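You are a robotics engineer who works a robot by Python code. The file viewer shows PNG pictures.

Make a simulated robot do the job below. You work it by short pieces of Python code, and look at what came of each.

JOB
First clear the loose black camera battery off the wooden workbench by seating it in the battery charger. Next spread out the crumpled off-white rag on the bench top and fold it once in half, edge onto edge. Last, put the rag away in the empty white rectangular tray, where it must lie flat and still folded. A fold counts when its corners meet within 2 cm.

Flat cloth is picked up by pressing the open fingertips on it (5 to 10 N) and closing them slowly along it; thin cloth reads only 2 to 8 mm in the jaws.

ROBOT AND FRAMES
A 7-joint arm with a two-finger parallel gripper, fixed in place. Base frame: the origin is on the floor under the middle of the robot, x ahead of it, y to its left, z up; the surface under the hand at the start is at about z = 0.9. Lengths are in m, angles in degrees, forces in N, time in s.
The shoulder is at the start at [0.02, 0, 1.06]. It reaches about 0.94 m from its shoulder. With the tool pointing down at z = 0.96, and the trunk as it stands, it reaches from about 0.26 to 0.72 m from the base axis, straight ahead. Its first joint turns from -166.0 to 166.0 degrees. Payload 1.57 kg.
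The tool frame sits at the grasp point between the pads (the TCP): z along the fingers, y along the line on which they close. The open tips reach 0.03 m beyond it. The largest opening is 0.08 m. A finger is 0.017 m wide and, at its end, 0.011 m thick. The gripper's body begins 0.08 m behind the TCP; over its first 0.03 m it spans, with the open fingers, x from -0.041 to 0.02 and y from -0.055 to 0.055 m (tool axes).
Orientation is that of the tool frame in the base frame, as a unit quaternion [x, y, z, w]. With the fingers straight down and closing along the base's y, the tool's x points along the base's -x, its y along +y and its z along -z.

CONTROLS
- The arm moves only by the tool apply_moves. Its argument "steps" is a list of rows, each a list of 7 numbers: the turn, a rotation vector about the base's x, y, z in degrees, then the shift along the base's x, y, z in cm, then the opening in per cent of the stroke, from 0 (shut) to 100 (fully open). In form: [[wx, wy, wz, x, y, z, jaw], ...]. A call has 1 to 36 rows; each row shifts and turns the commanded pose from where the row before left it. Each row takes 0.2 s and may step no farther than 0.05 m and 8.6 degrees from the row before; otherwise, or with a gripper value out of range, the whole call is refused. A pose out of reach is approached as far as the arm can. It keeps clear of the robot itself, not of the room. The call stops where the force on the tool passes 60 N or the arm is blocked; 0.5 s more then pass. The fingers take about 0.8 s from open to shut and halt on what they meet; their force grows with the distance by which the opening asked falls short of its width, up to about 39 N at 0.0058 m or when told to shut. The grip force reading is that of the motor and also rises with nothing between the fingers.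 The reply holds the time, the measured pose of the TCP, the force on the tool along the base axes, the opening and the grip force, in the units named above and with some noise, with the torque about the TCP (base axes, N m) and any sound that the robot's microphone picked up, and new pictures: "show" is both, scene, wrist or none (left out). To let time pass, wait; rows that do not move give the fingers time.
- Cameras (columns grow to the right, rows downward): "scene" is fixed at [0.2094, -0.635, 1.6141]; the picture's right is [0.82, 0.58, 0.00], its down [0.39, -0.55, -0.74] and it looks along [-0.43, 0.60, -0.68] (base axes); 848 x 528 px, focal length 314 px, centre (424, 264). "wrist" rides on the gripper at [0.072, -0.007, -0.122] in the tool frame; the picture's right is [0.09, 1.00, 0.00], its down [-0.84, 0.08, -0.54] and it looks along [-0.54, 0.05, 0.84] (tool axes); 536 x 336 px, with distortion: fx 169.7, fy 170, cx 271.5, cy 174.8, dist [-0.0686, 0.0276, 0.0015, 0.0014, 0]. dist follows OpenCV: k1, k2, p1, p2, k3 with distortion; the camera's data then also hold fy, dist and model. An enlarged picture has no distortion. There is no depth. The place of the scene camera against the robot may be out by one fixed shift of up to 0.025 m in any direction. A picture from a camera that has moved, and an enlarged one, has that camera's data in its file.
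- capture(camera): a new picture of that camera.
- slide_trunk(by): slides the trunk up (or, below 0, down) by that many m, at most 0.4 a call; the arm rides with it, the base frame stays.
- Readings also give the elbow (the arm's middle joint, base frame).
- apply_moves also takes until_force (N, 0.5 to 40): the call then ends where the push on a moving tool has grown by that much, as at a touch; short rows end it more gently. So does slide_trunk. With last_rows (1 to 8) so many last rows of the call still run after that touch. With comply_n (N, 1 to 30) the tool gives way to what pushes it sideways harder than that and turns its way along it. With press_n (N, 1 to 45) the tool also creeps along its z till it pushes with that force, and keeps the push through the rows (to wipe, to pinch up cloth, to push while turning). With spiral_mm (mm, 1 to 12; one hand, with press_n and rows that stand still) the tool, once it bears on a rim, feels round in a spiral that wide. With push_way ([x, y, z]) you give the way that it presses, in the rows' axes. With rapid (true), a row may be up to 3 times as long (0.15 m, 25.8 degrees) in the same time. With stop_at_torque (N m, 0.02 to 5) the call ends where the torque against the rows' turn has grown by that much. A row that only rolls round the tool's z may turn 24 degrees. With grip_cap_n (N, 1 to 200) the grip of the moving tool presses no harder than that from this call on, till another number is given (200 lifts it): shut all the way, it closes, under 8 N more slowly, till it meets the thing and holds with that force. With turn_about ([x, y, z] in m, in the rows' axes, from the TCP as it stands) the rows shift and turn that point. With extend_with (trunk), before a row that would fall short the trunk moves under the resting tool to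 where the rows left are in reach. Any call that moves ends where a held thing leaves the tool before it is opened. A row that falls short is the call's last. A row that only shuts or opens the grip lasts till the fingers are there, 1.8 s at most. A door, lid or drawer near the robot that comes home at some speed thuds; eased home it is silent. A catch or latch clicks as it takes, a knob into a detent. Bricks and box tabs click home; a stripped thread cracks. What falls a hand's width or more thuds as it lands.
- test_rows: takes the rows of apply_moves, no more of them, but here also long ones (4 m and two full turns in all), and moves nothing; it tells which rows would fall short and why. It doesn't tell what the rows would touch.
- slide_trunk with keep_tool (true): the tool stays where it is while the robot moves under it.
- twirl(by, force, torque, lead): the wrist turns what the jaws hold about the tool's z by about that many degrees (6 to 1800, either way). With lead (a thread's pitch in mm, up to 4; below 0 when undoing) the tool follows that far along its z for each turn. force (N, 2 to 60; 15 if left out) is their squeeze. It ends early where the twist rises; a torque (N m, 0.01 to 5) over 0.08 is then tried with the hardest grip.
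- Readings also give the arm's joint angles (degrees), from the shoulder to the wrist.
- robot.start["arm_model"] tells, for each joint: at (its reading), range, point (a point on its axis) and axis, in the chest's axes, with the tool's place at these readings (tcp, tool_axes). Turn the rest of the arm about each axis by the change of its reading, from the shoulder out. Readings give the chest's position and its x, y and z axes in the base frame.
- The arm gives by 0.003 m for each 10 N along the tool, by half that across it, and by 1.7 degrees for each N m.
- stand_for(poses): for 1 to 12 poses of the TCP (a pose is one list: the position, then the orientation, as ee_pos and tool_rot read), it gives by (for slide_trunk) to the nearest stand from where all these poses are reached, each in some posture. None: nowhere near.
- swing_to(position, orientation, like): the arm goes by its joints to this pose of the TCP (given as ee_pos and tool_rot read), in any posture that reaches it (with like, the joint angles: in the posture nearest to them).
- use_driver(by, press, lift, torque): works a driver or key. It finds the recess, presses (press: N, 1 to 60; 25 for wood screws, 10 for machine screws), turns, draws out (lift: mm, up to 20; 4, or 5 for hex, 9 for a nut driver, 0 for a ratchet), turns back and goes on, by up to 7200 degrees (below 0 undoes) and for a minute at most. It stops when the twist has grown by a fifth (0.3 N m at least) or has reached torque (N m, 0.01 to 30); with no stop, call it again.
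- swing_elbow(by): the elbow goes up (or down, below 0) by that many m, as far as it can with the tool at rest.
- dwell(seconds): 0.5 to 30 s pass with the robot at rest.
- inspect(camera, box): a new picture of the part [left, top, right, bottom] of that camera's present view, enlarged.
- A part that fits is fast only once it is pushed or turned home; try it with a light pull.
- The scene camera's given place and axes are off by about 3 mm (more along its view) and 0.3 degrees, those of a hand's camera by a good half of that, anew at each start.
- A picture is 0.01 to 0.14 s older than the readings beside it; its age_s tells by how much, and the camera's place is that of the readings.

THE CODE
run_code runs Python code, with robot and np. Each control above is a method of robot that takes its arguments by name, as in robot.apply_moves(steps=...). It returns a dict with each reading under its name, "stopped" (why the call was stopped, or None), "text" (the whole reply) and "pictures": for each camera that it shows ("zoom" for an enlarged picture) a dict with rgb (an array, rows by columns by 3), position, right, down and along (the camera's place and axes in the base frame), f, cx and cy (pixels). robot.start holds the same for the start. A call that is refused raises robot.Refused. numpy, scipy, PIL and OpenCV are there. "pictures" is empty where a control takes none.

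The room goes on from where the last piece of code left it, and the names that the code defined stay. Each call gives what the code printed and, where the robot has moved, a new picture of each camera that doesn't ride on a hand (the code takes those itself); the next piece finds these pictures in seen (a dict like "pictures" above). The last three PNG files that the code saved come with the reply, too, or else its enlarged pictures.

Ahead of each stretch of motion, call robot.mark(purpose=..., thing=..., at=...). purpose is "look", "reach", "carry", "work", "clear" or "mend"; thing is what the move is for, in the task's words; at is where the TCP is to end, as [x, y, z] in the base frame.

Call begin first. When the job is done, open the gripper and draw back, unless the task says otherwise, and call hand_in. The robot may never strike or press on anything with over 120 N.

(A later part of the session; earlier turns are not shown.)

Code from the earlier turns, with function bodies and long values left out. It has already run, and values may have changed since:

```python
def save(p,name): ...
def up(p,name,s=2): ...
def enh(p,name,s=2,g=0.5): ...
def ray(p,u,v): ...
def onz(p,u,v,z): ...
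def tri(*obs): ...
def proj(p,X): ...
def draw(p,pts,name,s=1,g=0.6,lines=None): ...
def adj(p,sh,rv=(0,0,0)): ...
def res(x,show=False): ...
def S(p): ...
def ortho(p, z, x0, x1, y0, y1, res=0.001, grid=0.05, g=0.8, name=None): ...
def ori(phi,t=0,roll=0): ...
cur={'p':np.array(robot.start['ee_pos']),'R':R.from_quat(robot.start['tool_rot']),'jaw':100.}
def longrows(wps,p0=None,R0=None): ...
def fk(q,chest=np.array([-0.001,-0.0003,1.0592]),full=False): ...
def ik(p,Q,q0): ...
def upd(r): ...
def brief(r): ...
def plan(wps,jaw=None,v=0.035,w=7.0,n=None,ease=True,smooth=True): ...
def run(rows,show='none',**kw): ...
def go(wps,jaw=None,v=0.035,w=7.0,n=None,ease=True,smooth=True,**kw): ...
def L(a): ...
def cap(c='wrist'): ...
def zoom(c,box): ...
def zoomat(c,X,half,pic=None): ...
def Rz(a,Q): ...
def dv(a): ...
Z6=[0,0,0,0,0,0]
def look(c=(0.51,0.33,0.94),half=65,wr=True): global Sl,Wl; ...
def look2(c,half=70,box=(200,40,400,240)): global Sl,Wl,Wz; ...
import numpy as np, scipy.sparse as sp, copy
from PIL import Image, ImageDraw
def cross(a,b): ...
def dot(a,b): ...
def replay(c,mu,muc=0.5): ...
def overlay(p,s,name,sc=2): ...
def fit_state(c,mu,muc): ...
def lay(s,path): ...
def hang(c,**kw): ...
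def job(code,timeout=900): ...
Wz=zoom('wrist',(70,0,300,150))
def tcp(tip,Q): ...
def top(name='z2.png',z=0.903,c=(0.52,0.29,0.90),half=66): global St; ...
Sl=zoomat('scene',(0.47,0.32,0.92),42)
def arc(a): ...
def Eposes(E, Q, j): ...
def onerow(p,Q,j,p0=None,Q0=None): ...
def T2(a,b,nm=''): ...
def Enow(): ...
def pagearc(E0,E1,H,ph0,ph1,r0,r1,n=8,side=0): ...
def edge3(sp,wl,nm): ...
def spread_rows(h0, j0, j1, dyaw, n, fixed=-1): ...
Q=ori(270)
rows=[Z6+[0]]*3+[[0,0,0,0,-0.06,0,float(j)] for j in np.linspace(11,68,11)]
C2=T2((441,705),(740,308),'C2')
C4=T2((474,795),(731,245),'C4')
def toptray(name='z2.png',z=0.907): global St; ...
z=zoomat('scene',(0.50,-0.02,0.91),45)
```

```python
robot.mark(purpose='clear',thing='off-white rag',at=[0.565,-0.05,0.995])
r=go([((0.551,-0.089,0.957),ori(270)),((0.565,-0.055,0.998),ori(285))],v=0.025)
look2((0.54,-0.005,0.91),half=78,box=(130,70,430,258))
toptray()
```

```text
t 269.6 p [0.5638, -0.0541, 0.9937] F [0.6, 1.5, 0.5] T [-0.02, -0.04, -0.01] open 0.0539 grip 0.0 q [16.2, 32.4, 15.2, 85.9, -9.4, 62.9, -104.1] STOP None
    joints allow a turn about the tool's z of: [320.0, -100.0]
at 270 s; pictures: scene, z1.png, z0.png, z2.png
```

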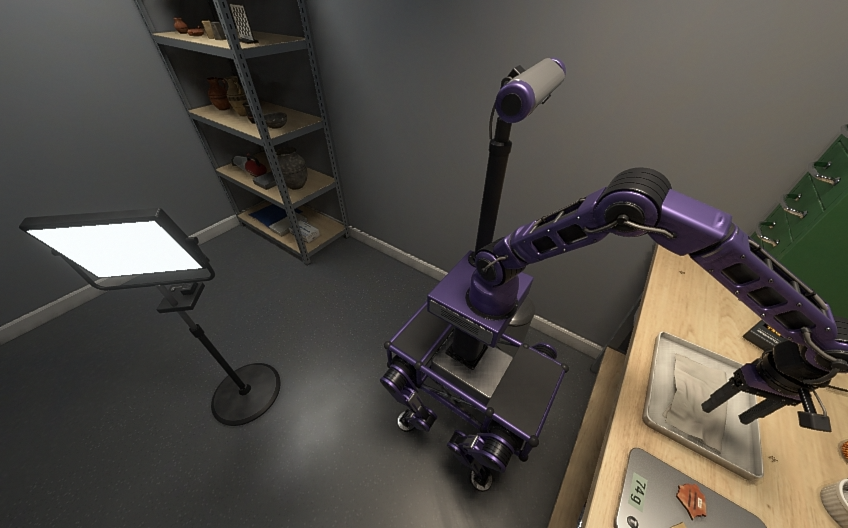

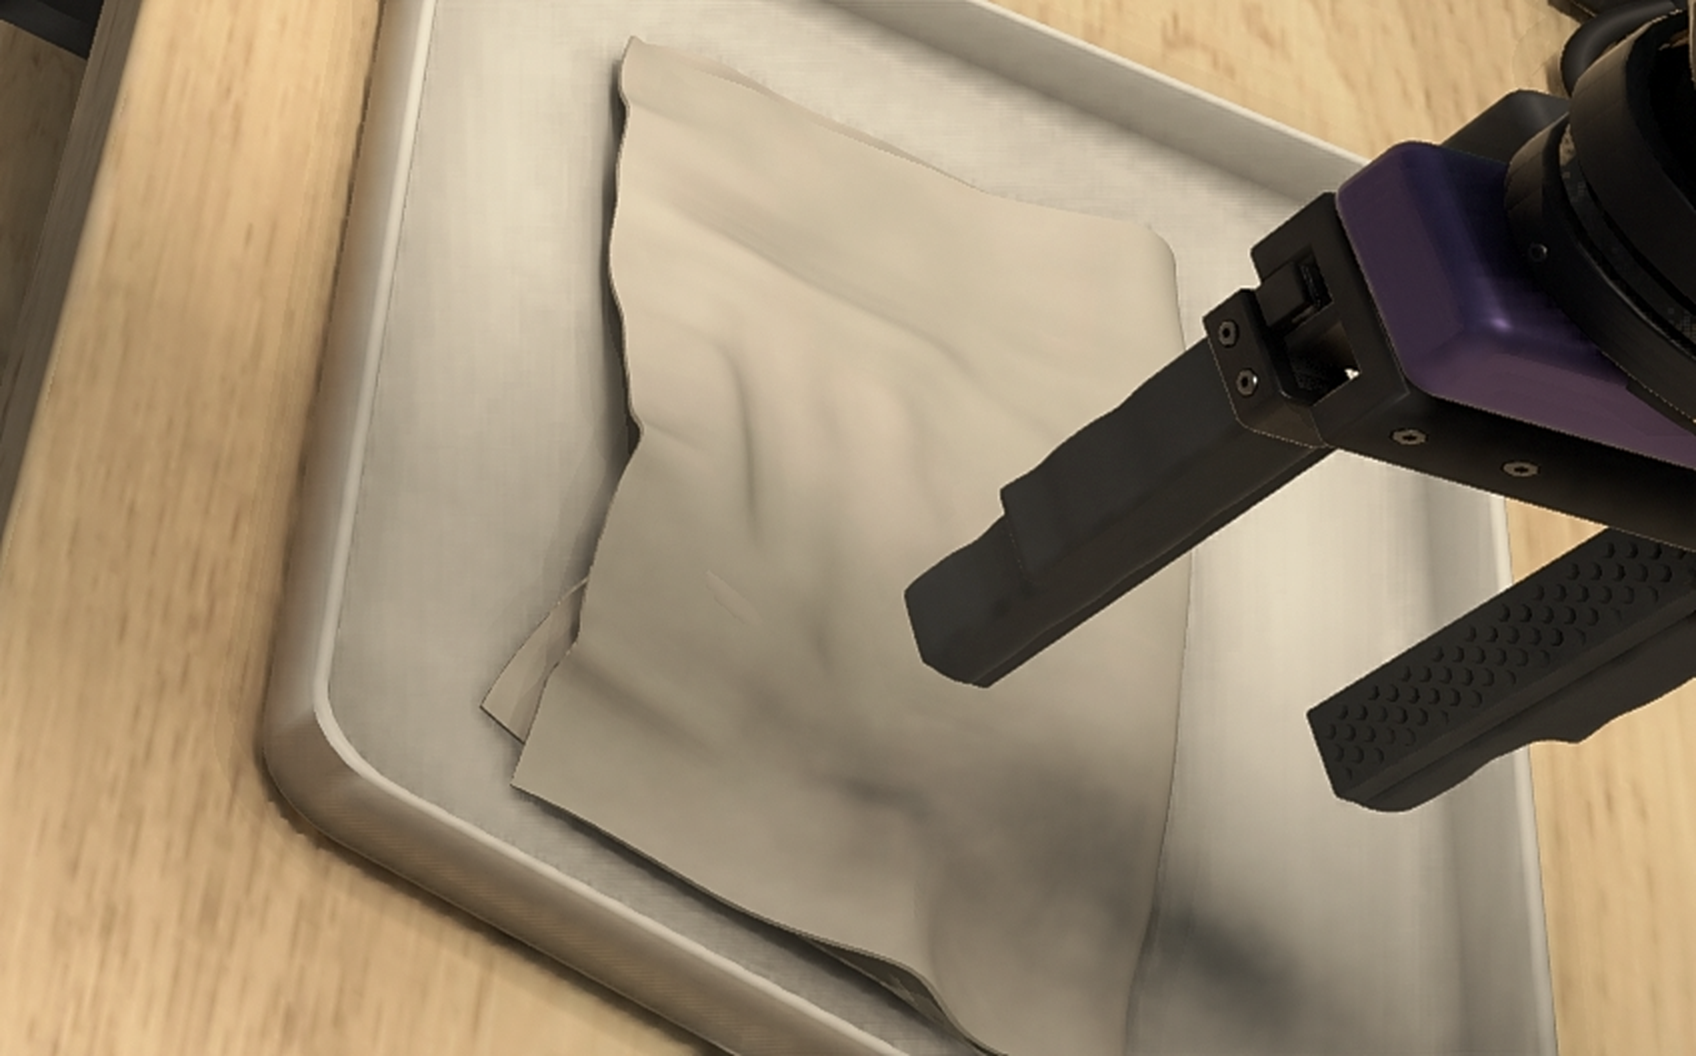

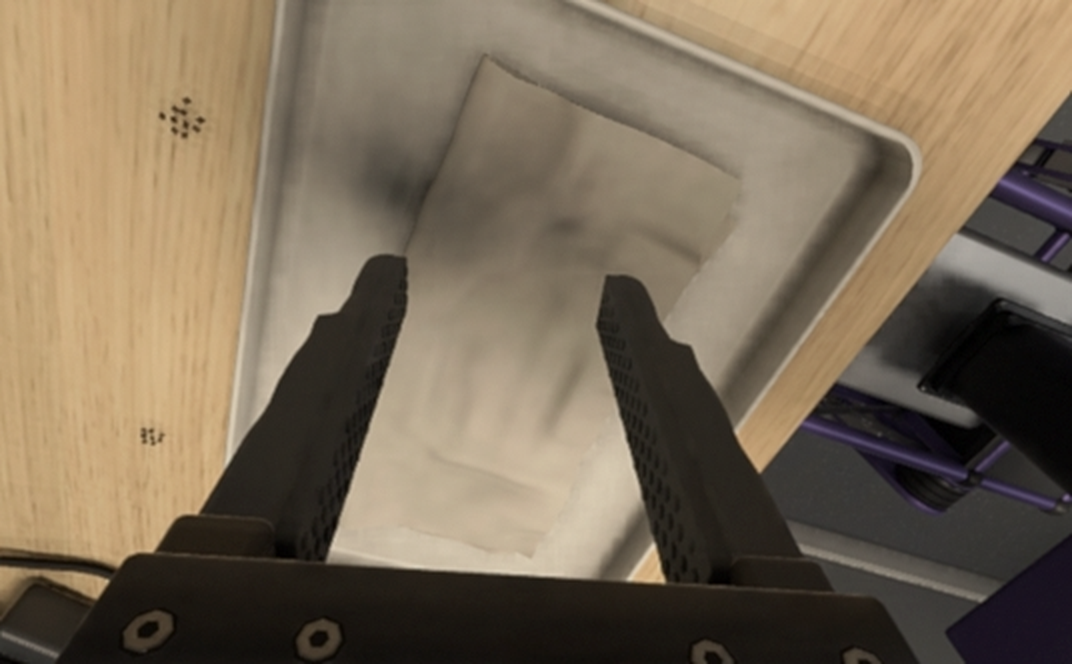

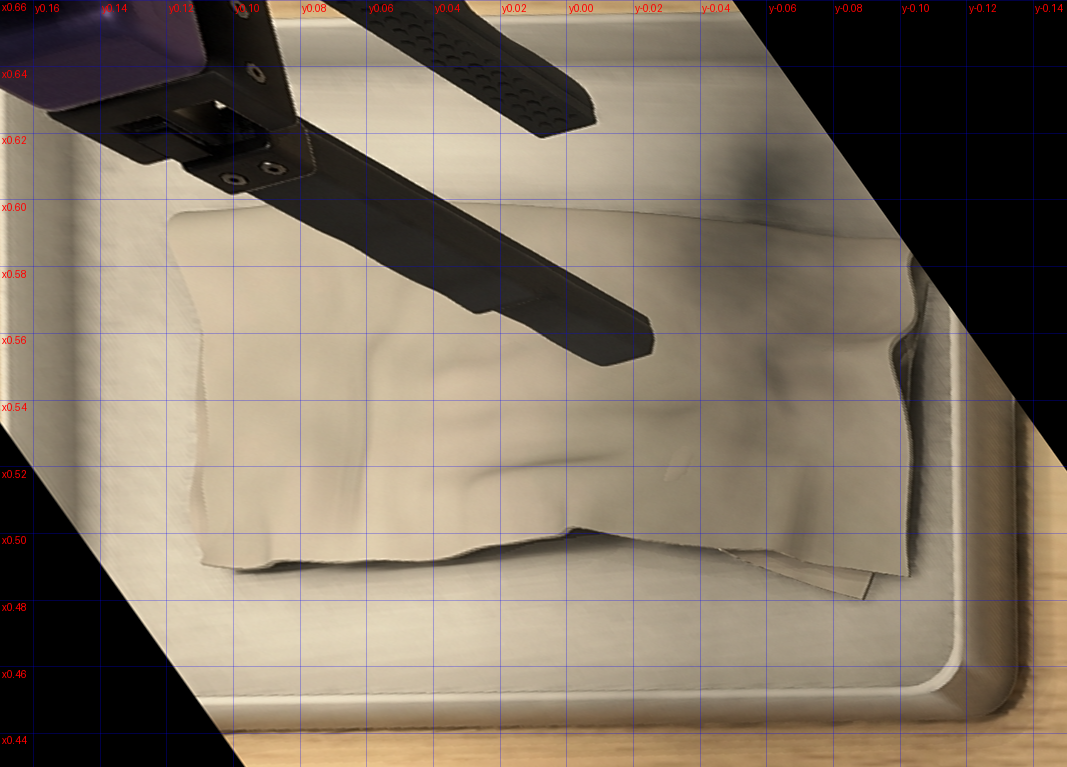

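```python
Wz=zoom('wrist',(225,140,345,232)); 
a=Wz['rgb'].astype(float); g=a.mean(2); lo,hi=120,215
Image.fromarray(np.clip((a-lo)/(hi-lo)*255,0,255).astype(np.uint8)).resize((a.shape[1]*2,a.shape[0]*2),Image.BICUBIC).save('z0.png')
Sl=zoomat('scene',(0.53,0.045,0.91),50); a=Sl['rgb'].astype(float)
Image.fromarray(np.clip((a-lo)/(hi-lo)*255,0,255).astype(np.uint8)).resize((a.shape[1]*2,a.shape[0]*2),Image.BICUBIC).save('z1.png')
W2=zoom('wrist',(285,95,365,165)); a=W2['rgb'].astype(float); lo,hi=90,190
Image.fromarray(np.clip((a-lo)/(hi-lo)*255,0,255).astype(np.uint8)).resize((a.shape[1]*2,a.shape[0]*2),Image.BICUBIC).save('z2.png')
```

```text
at 270 s; pictures: z0.png, z1.png, z2.png
```

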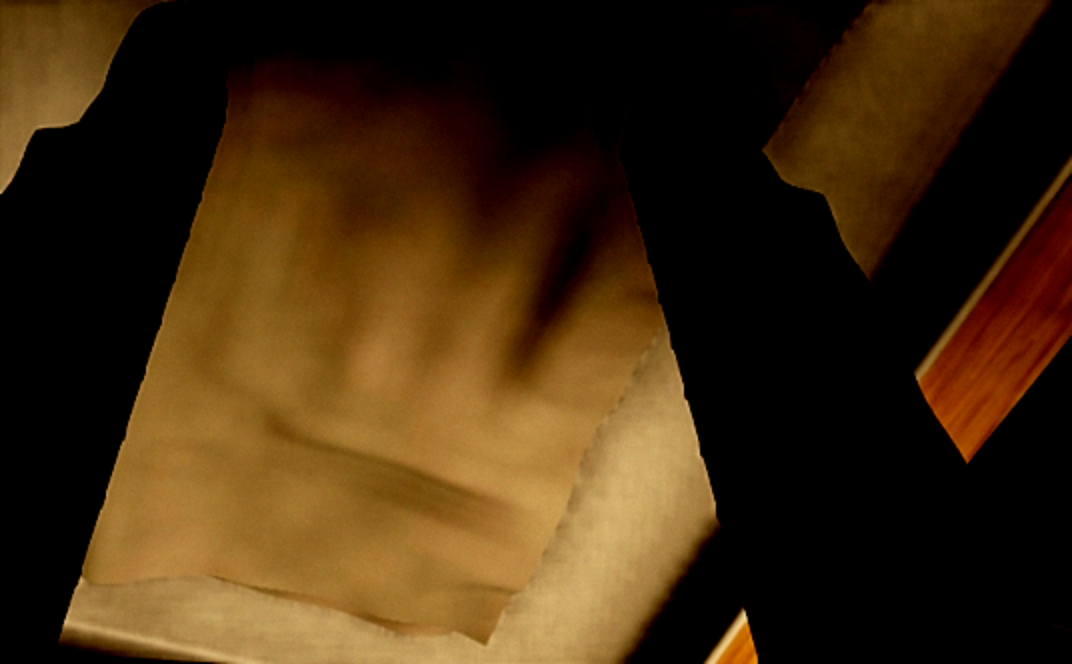

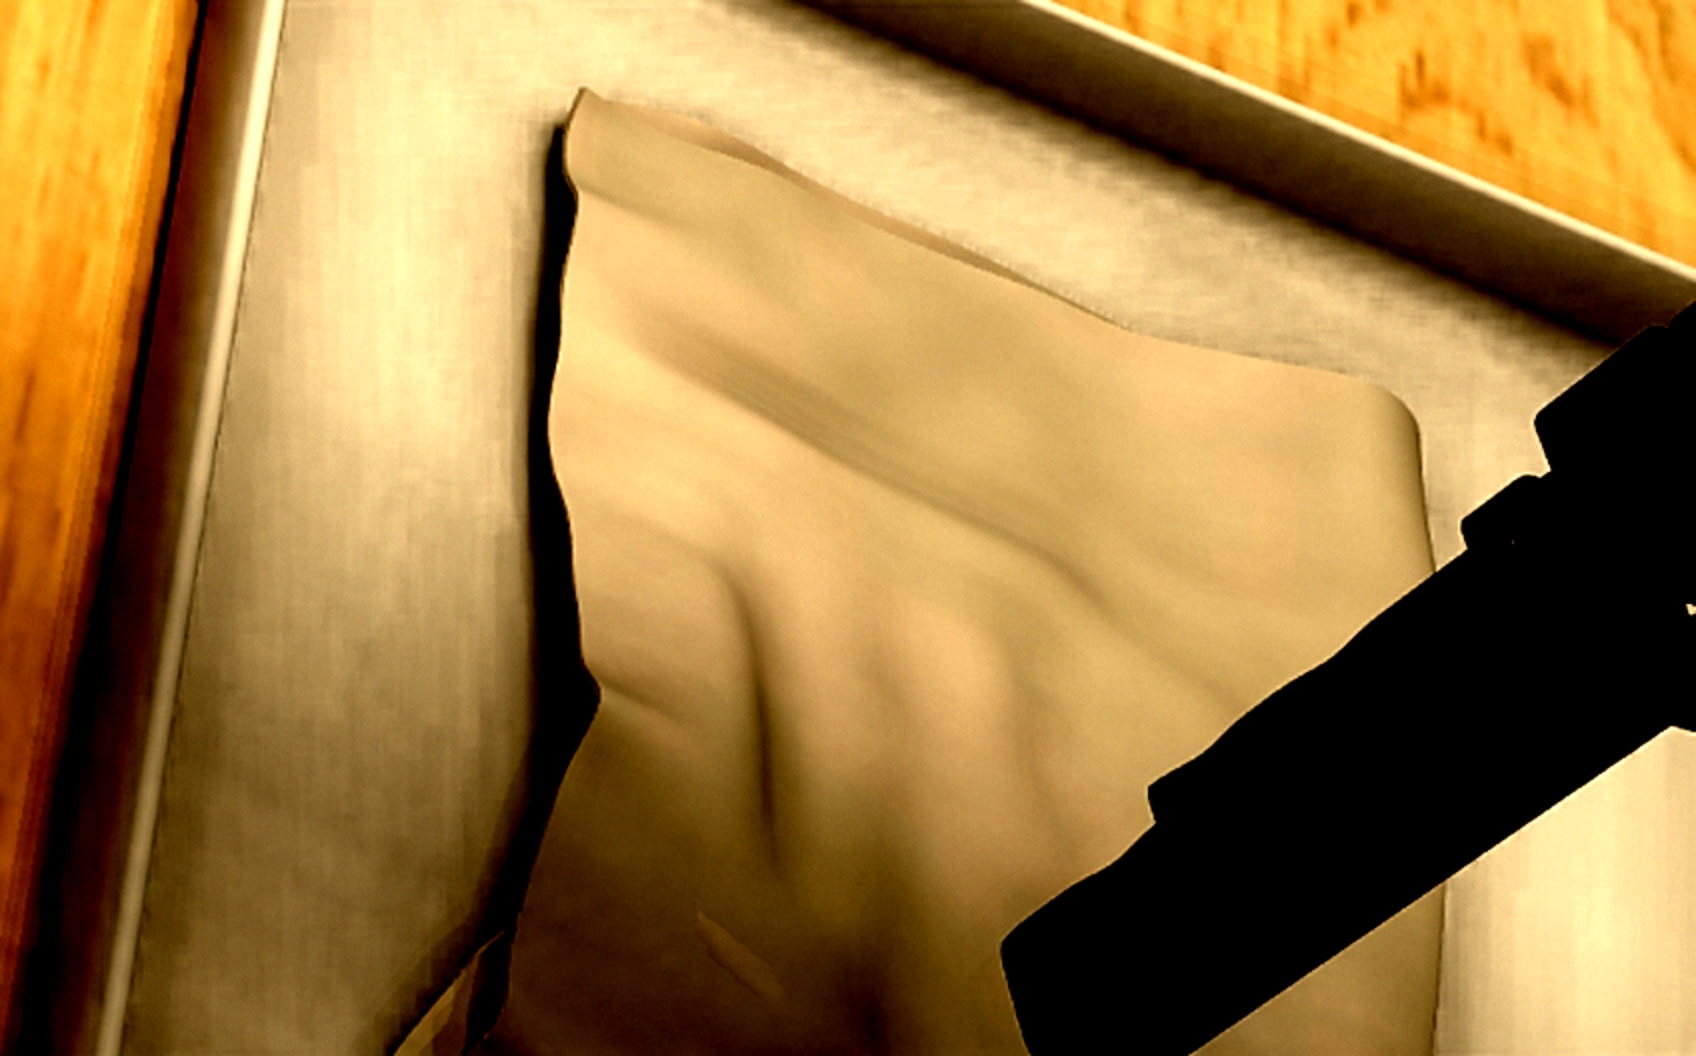

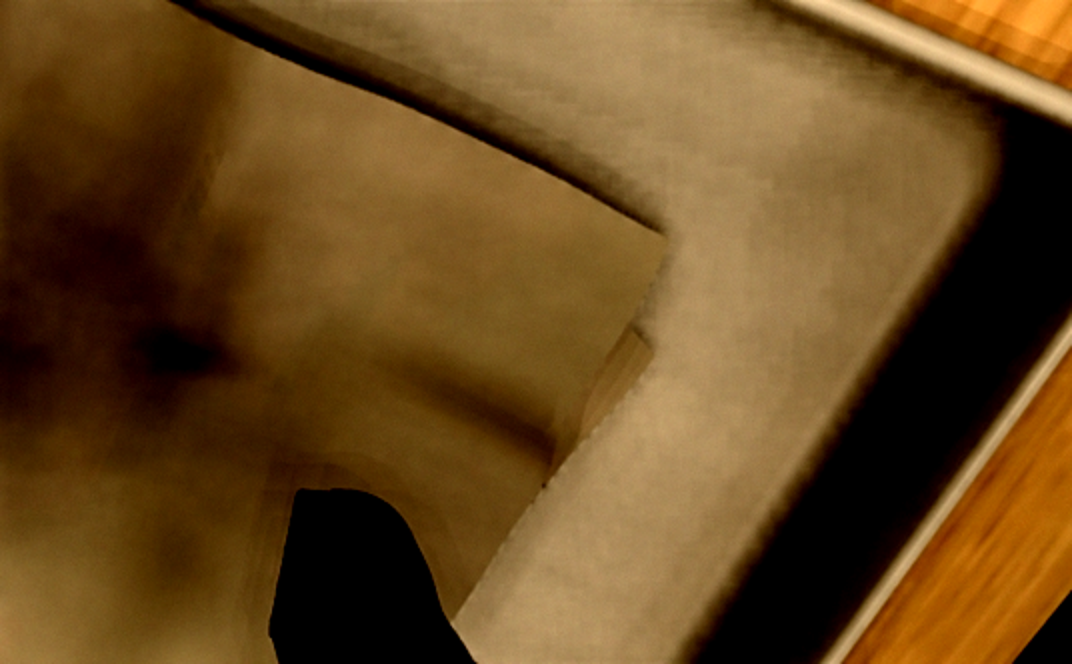

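```python
C3=T2((583,87),(486,646),'C3')
edge3([(566,160),(577,195),(560,320),(549,430),(570,520),(583,660)],[(486,646),(505,605),(527,585),(560,520),(585,450),(620,395),(660,335)],'open edge')
edge3([(700,148),(850,200),(1000,275),(1130,330),(1250,355),(1350,376),(1400,400)],[(486,646),(440,628),(350,612),(280,594),(210,575),(150,579),(100,583),(82,575)],'end edge')
edge3([(740,600),(760,700),(770,820)],[(515,375),(545,310),(580,240),(600,180)],'wrinkle')
edge3([(750,400),(900,480),(1060,570)],[(500,510),(400,470),(275,425)],'step')
Wz0=Wz; Wz=W2; S0=Sl; Sl=zoomat('scene',(0.50,-0.07,0.91),30); enh(Sl,'z1.png',2,0.9)
```

```text
C3 [0.4907, 0.1085, 0.9084] [0.     0.0002 0.0002] tool [-0.176, 0.0284, 0.0853]
open edge (566, 160) [0.4905, 0.0943, 0.9062] 0.0
open edge (577, 195) [0.4909, 0.0843, 0.9103] 0.0
open edge (560, 320) [0.4912, 0.06, 0.9093] 0.0001
open edge (549, 430) [0.4929, 0.0416, 0.906] 0.0
open edge (570, 520) [0.4948, 0.0225, 0.9111] 0.0
open edge (583, 660) [0.4966, -0.0021, 0.9153] 0.0017
end edge (700, 148) [0.5033, 0.099, 0.9157] 0.0
end edge (850, 200) [0.5274, 0.1135, 0.9042] 0.0
end edge (1000, 275) [0.539, 0.0947, 0.9209] 0.0
end edge (1130, 330) [0.5601, 0.1061, 0.9102] 0.0
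end edge (1250, 355) [0.5754, 0.113, 0.909] 0.0
end edge (1350, 376) [0.5855, 0.1134, 0.9129] 0.0
end edge (1400, 400) [0.5868, 0.1038, 0.9217] 0.0
wrinkle (740, 600) [0.5169, 0.0252, 0.9081] 0.0001
wrinkle (760, 700) [0.5189, 0.0067, 0.9117] 0.0
wrinkle (770, 820) [0.5201, -0.015, 0.9145] 0.0
step (750, 400) [0.5144, 0.0592, 0.9115] 0.0
step (900, 480) [0.5314, 0.0536, 0.9152] 0.0
step (1060, 570) [0.5538, 0.0568, 0.9088] 0.0
at 270 s; pictures: z1.png
```

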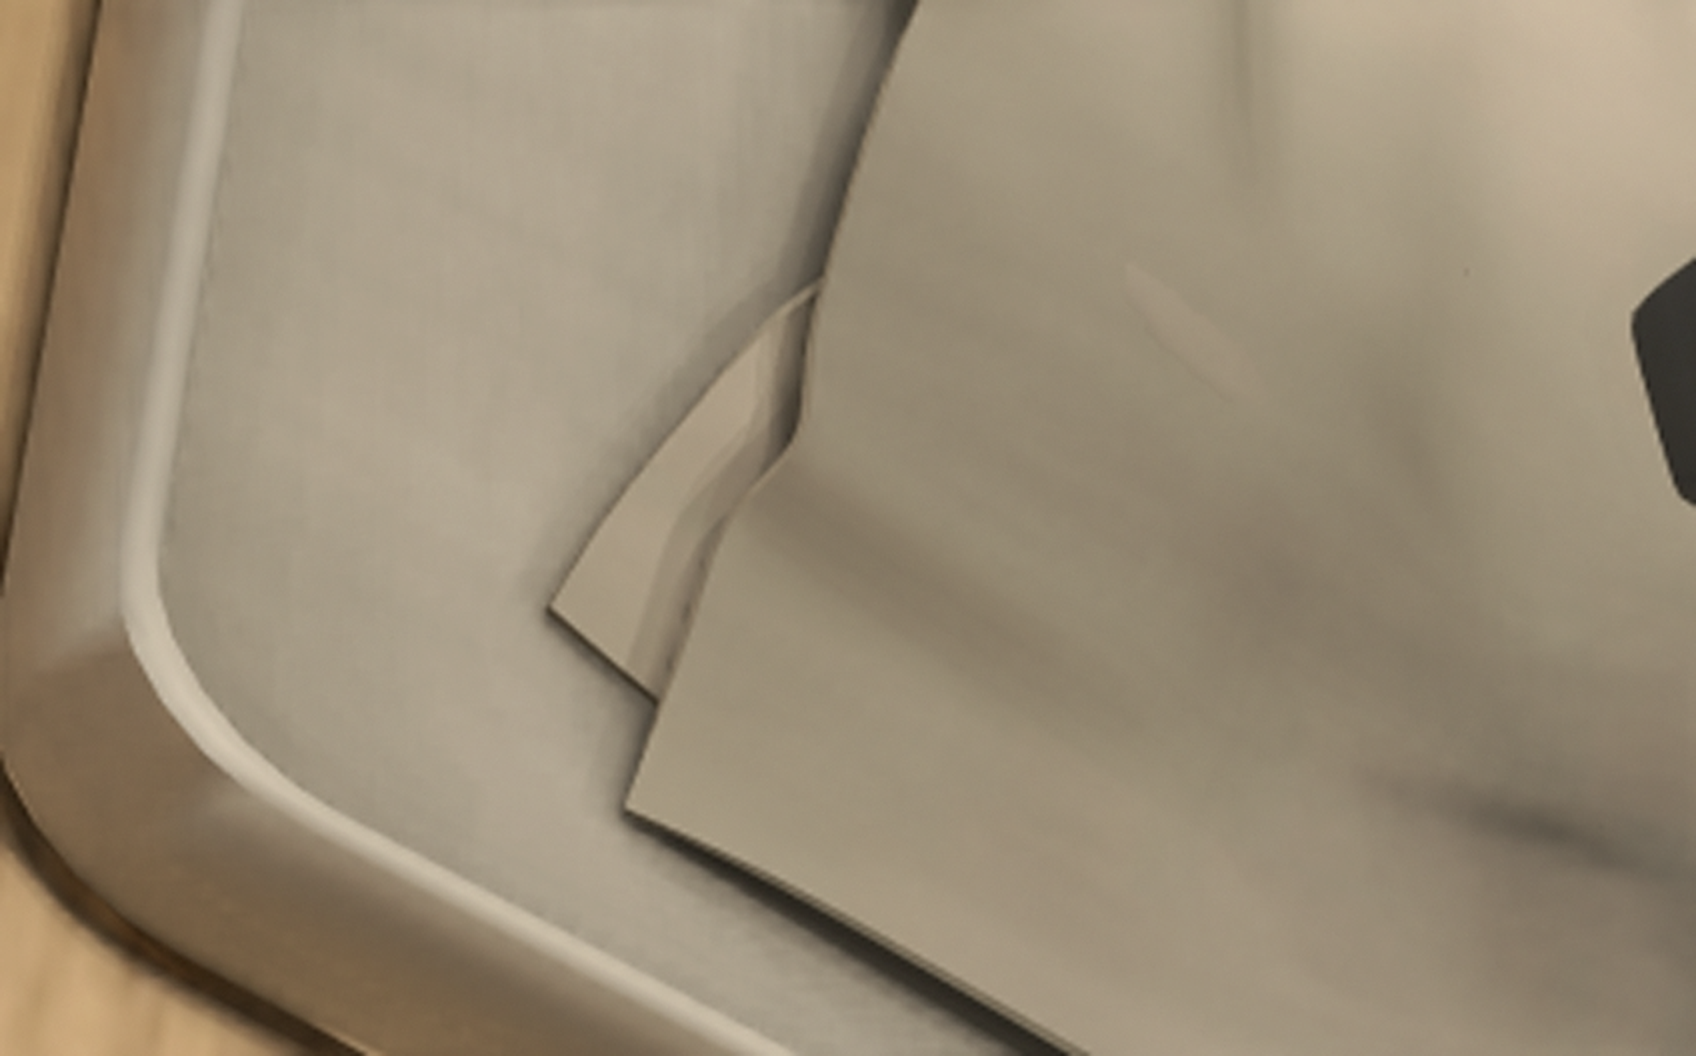

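```python
Q=ori(272,0,-8)
robot.mark(purpose='work',thing='off-white rag',at=[0.481,-0.097,0.935])
r=go([(tcp((0.50,-0.078,0.945),ori(275,0,-6)),ori(275,0,-6)),(tcp((0.477,-0.082,0.921),Q),Q)],jaw=0,v=0.025)
look2((0.49,-0.08,0.91),half=30,box=(225,115,325,178))
```

```text
t 271.2 p [0.4831, -0.0827, 0.9492] F [0.7, -0.2, -0.3] T [-0.01, 0.01, 0.0] open 0.0 grip 30.4 q [18.2, 29.0, 11.5, 99.4, -8.1, 60.6, -95.3] STOP None
    joints allow a turn about the tool's z of: [320.0, -120.0]
at 271 s; pictures: scene, z1.png, z0.png
```

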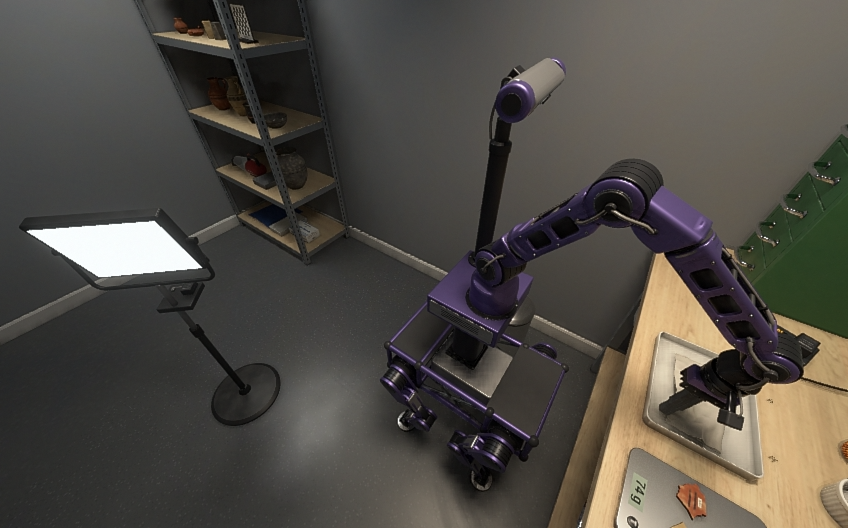

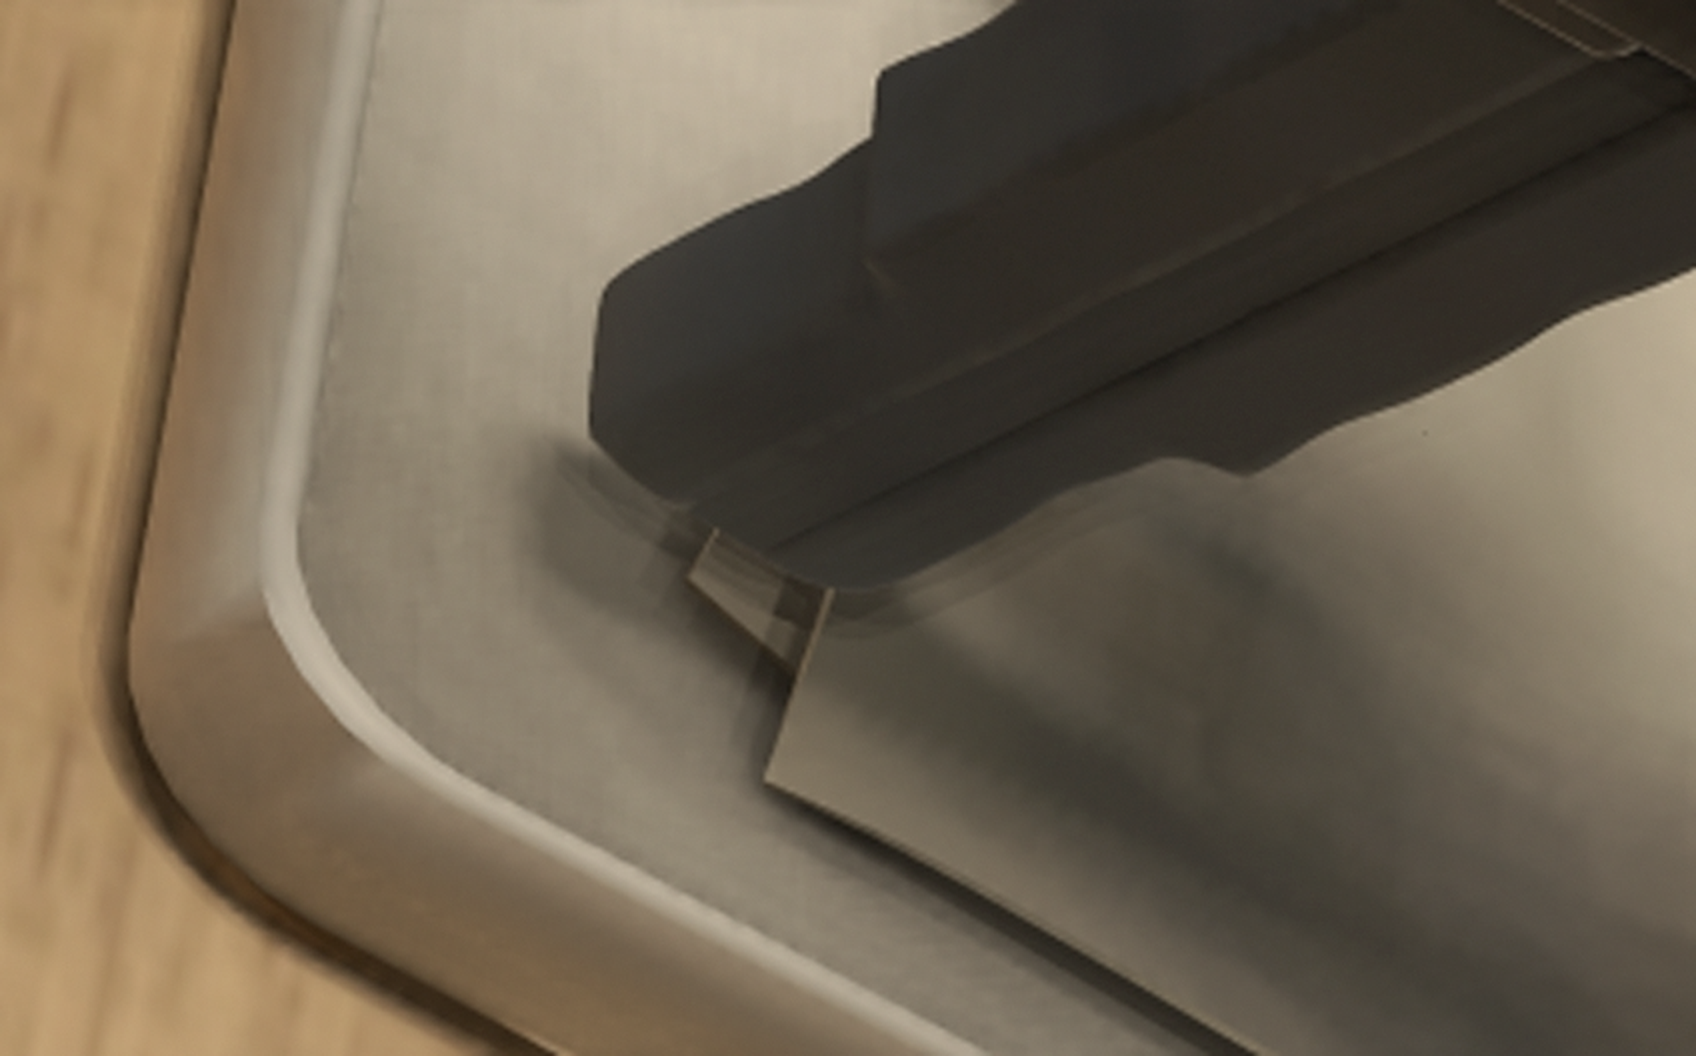

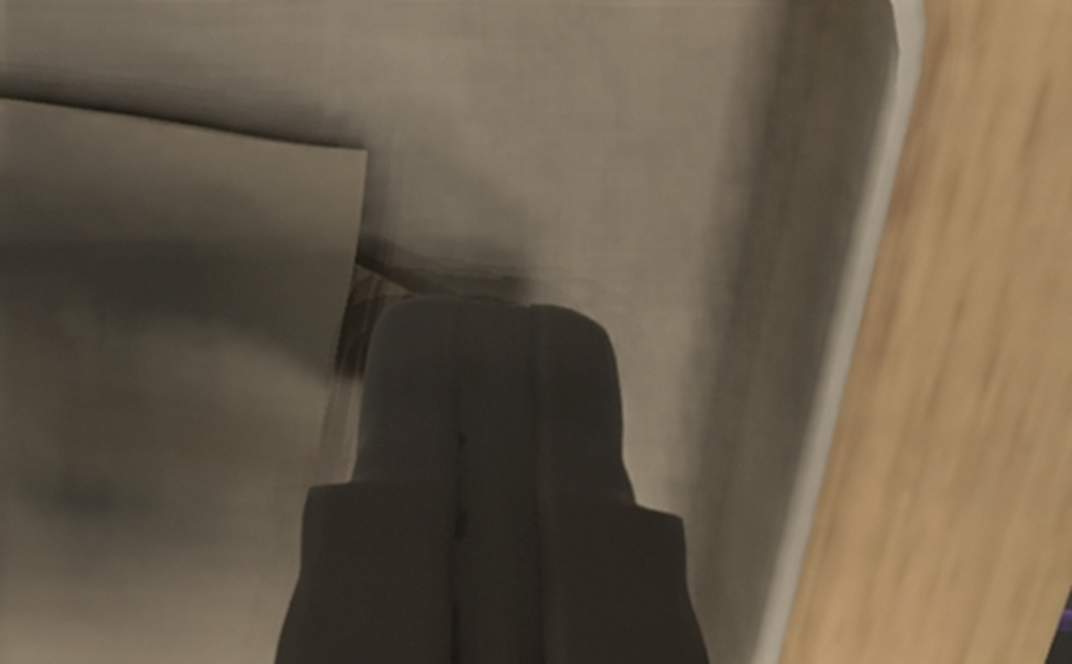

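```python
C4=T2((766,781),(367,150),'C4'); print('C2',L(onz(Sl,688/2,577/2,C4[2])))
for u,v in ((357,262),(335,360),(322,440)): print('top edge',L(onz(Wz,u/2,v/2,C4[2]+0.003)))
for y in (-0.011,-0.007,0): print(y,L(cur['p']+cur['R'].apply([0.0085,y,0.03])),np.round(proj(Wz,cur['p']+cur['R'].apply([0.0085,y,0.03]))[0]*2), np.round(proj(Sl,cur['p']+cur['R'].apply([0.0085,y,0.03]))[0]*2))
```

```text
C4 [0.4898, -0.1007, 0.9025] [ 0.0008 -0.001  -0.0004] tool [0.0181, -0.0127, 0.0454]
C2 [0.4822, -0.0851, 0.9025]
top edge [0.491, -0.0917, 0.9055]
top edge [0.4924, -0.0813, 0.9055]
top edge [0.493, -0.0723, 0.9055]
-0.011 [0.49, -0.091, 0.918] [378. 320.] [892. 619.]
-0.007 [0.486, -0.0912, 0.9185] [422. 324.] [839. 588.]
0 [0.4791, -0.0914, 0.9195] [498. 331.] [745. 533.]
at 271 s; pictures: none, as the robot has not moved
```

```python
r=run([[0,0,0,-0.08,0.05,-0.35,0]]*2+[[0,0,0,0,0,-0.2,0]]*6,until_force=2.5)
look2((0.49,-0.08,0.91),half=30,box=(225,115,325,178))
```

```text
t 273.2 p [0.4821, -0.0809, 0.9364] F [-0.4, 0.4, 0.9] T [-0.03, 0.0, 0.0] open 0.0 grip 30.5 q [17.9, 29.9, 11.4, 100.4, -8.4, 58.7, -94.9] STOP stopped in row 8: the force on the tool changed by as much as was asked; the commanded pose now lies on the row's line, as far along as the tool got
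    joints allow a turn about the tool's z of: [320.0, -120.0]
    stopped in row 8: the force on the tool changed by as much as was asked; the commanded pose now lies on the row's line, as far along as the tool got
at 273 s; pictures: scene, z1.png, z0.png
```

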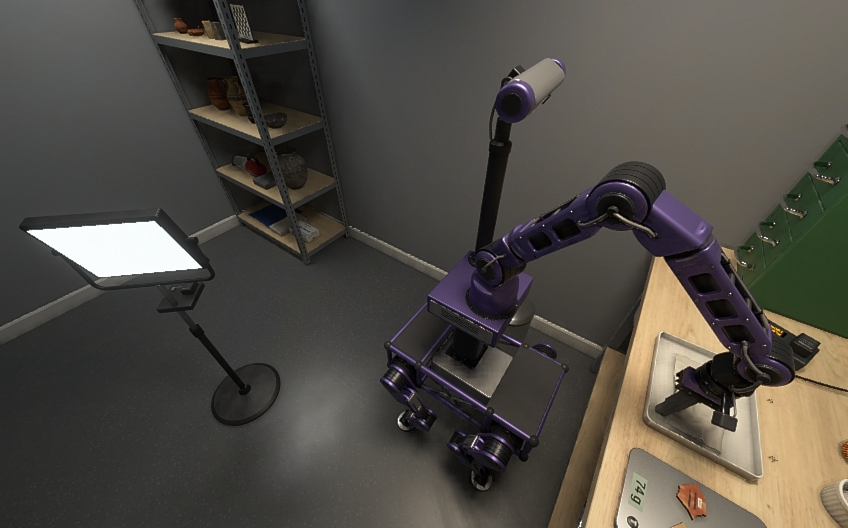

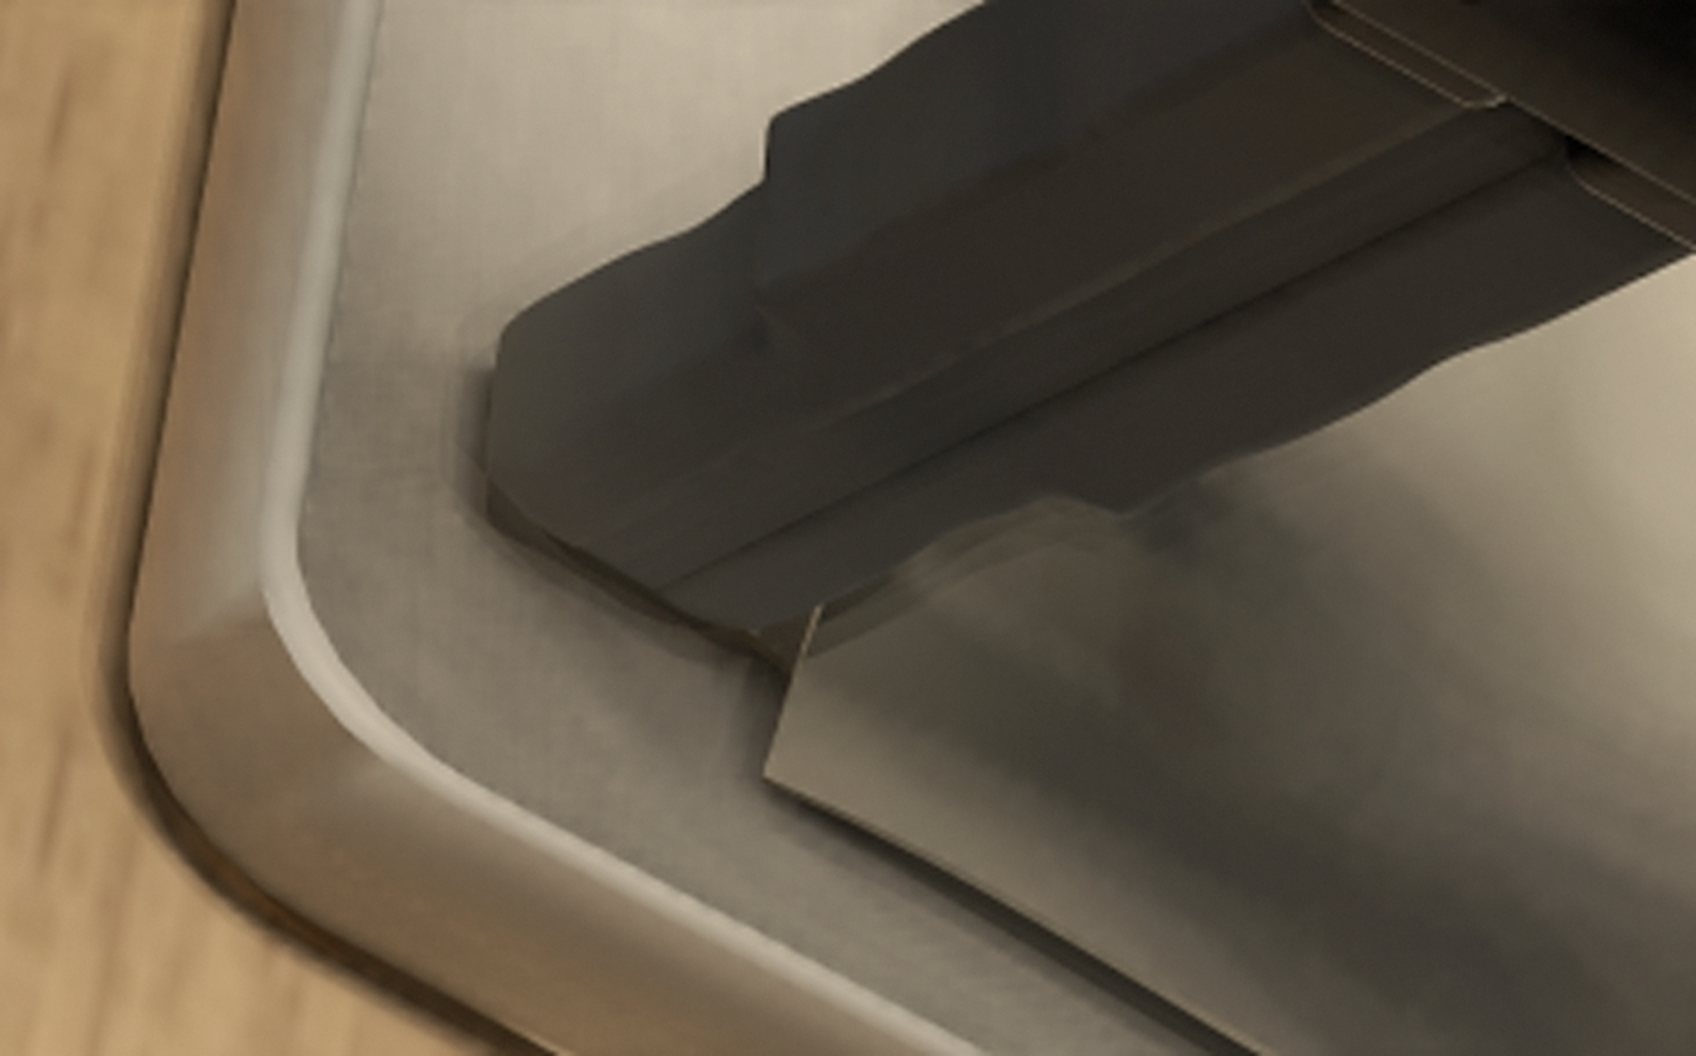

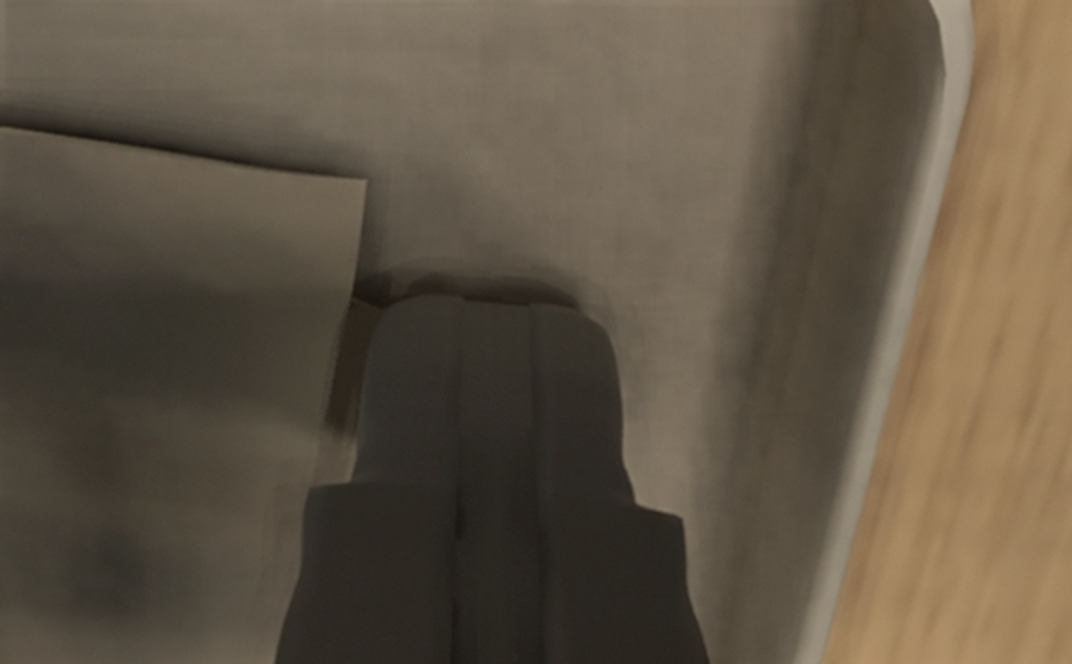

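```python
r=run([Z6+[0]]*2+[[0,0,0,0.015,-0.25,0,0]]*7,press_n=4)
look2((0.53,-0.01,0.91),half=70,box=(200,115,340,203))
```

```text
t 275.4 p [0.4817, -0.098, 0.9365] F [-0.1, 1.1, 5.2] T [0.03, -0.03, 0.01] open 0.0 grip 30.5 q [19.6, 30.3, 11.1, 99.7, -8.5, 58.8, -96.9] STOP None
    joints allow a turn about the tool's z of: [320.0, -120.0]
at 275 s; pictures: scene, z1.png, z0.png
```

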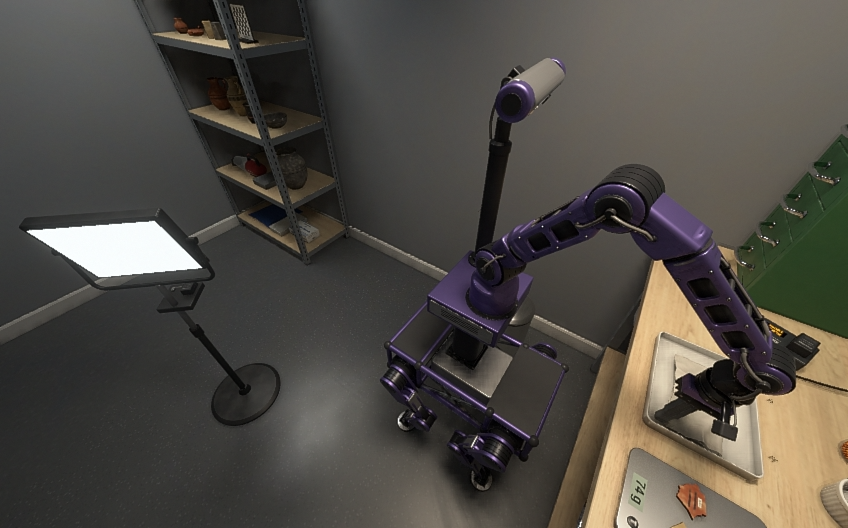

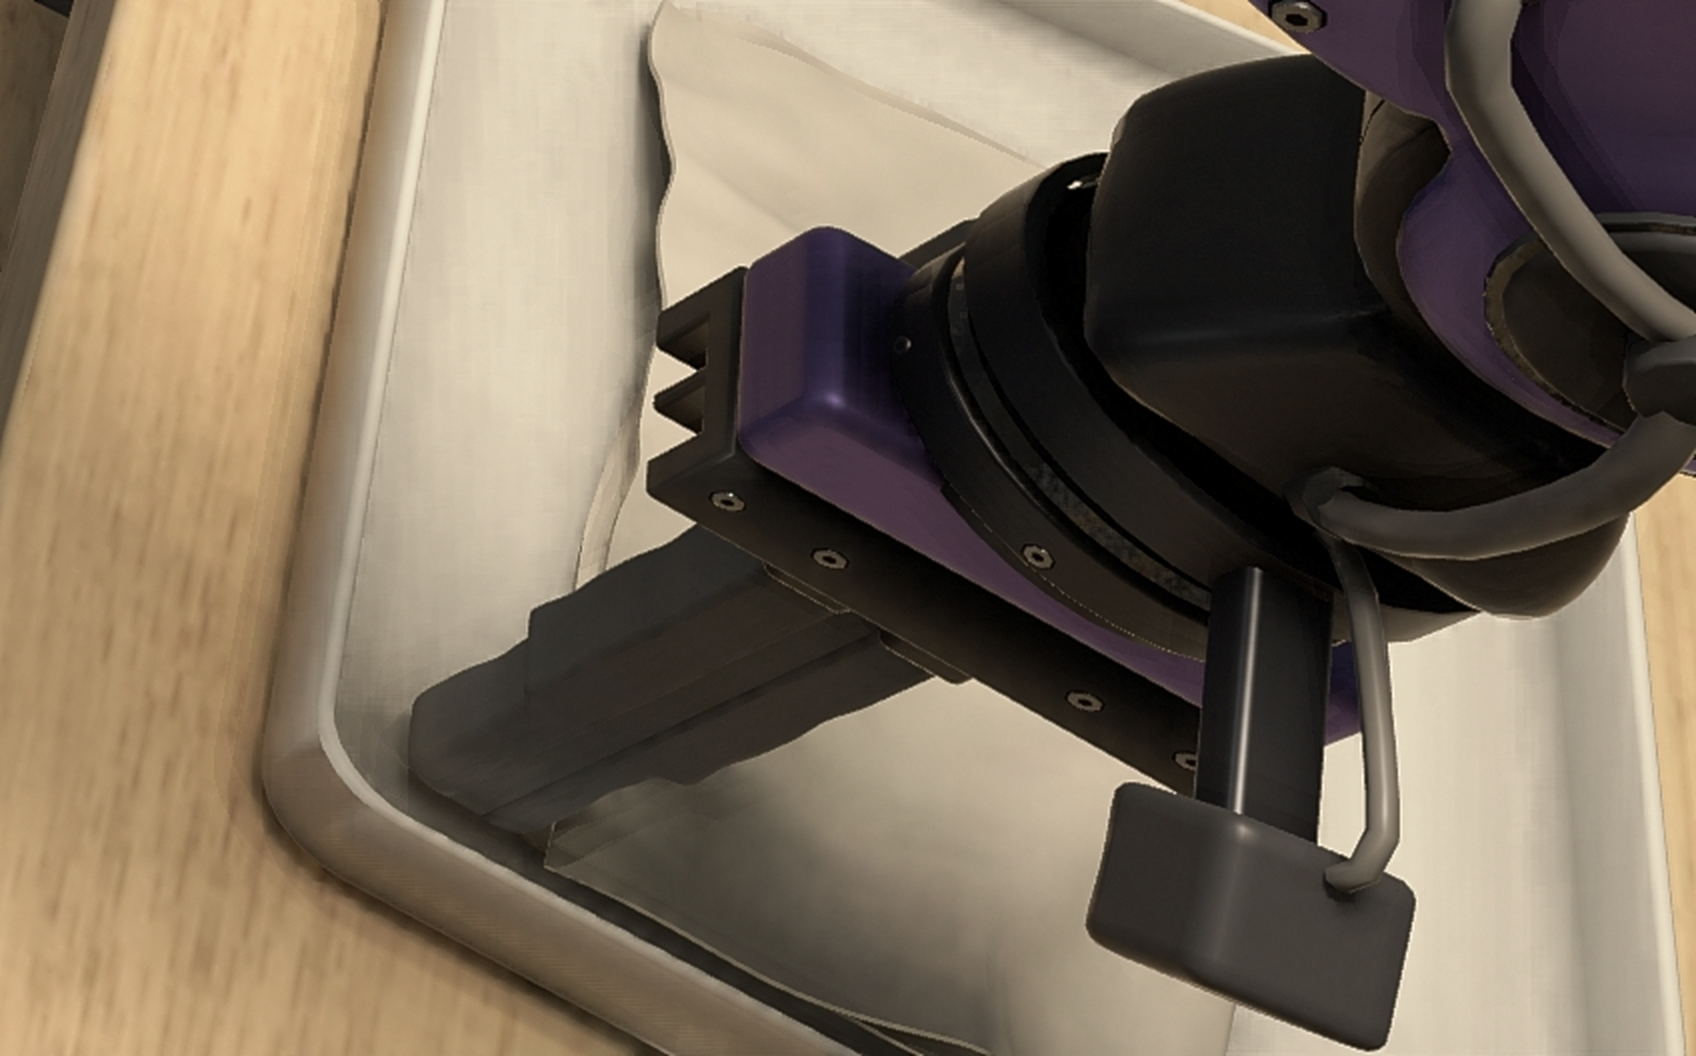

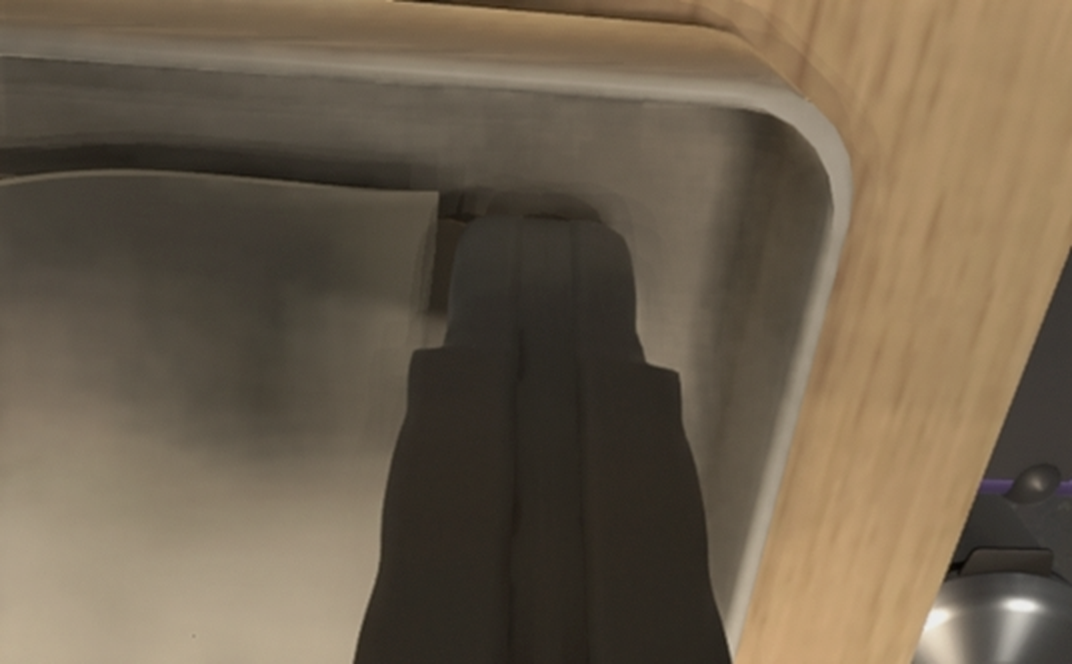

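```python
robot.mark(purpose='clear',thing='off-white rag',at=[0.535,0.0,1.08])
rows=plan([((0.481,-0.098,0.962),ori(272,0,-7)),((0.50,-0.065,1.03),ori(271,0,-3)),((0.535,0.0,1.085),ori(270))],jaw=0,v=0.03)
z=np.cumsum([x[5] for x in rows]); k0=int(np.argmax(z>3.5))
for k,x in enumerate(rows): x[6]=float(np.clip((k-k0+1)*25,0,100))
r=run(rows)
look2((0.54,-0.012,0.91),half=82,box=(170,40,370,200))
toptray()
```

```text
t 277.6 p [0.534, -0.0007, 1.083] F [0.0, 0.4, 0.4] T [0.01, -0.02, -0.01] open 0.0796 grip 0.1 q [11.3, 23.0, 15.1, 85.1, -6.0, 73.1, -85.3] STOP None
    joints allow a turn about the tool's z of: [300.0, -130.0]
at 278 s; pictures: scene, z1.png, z0.png, z2.png
```

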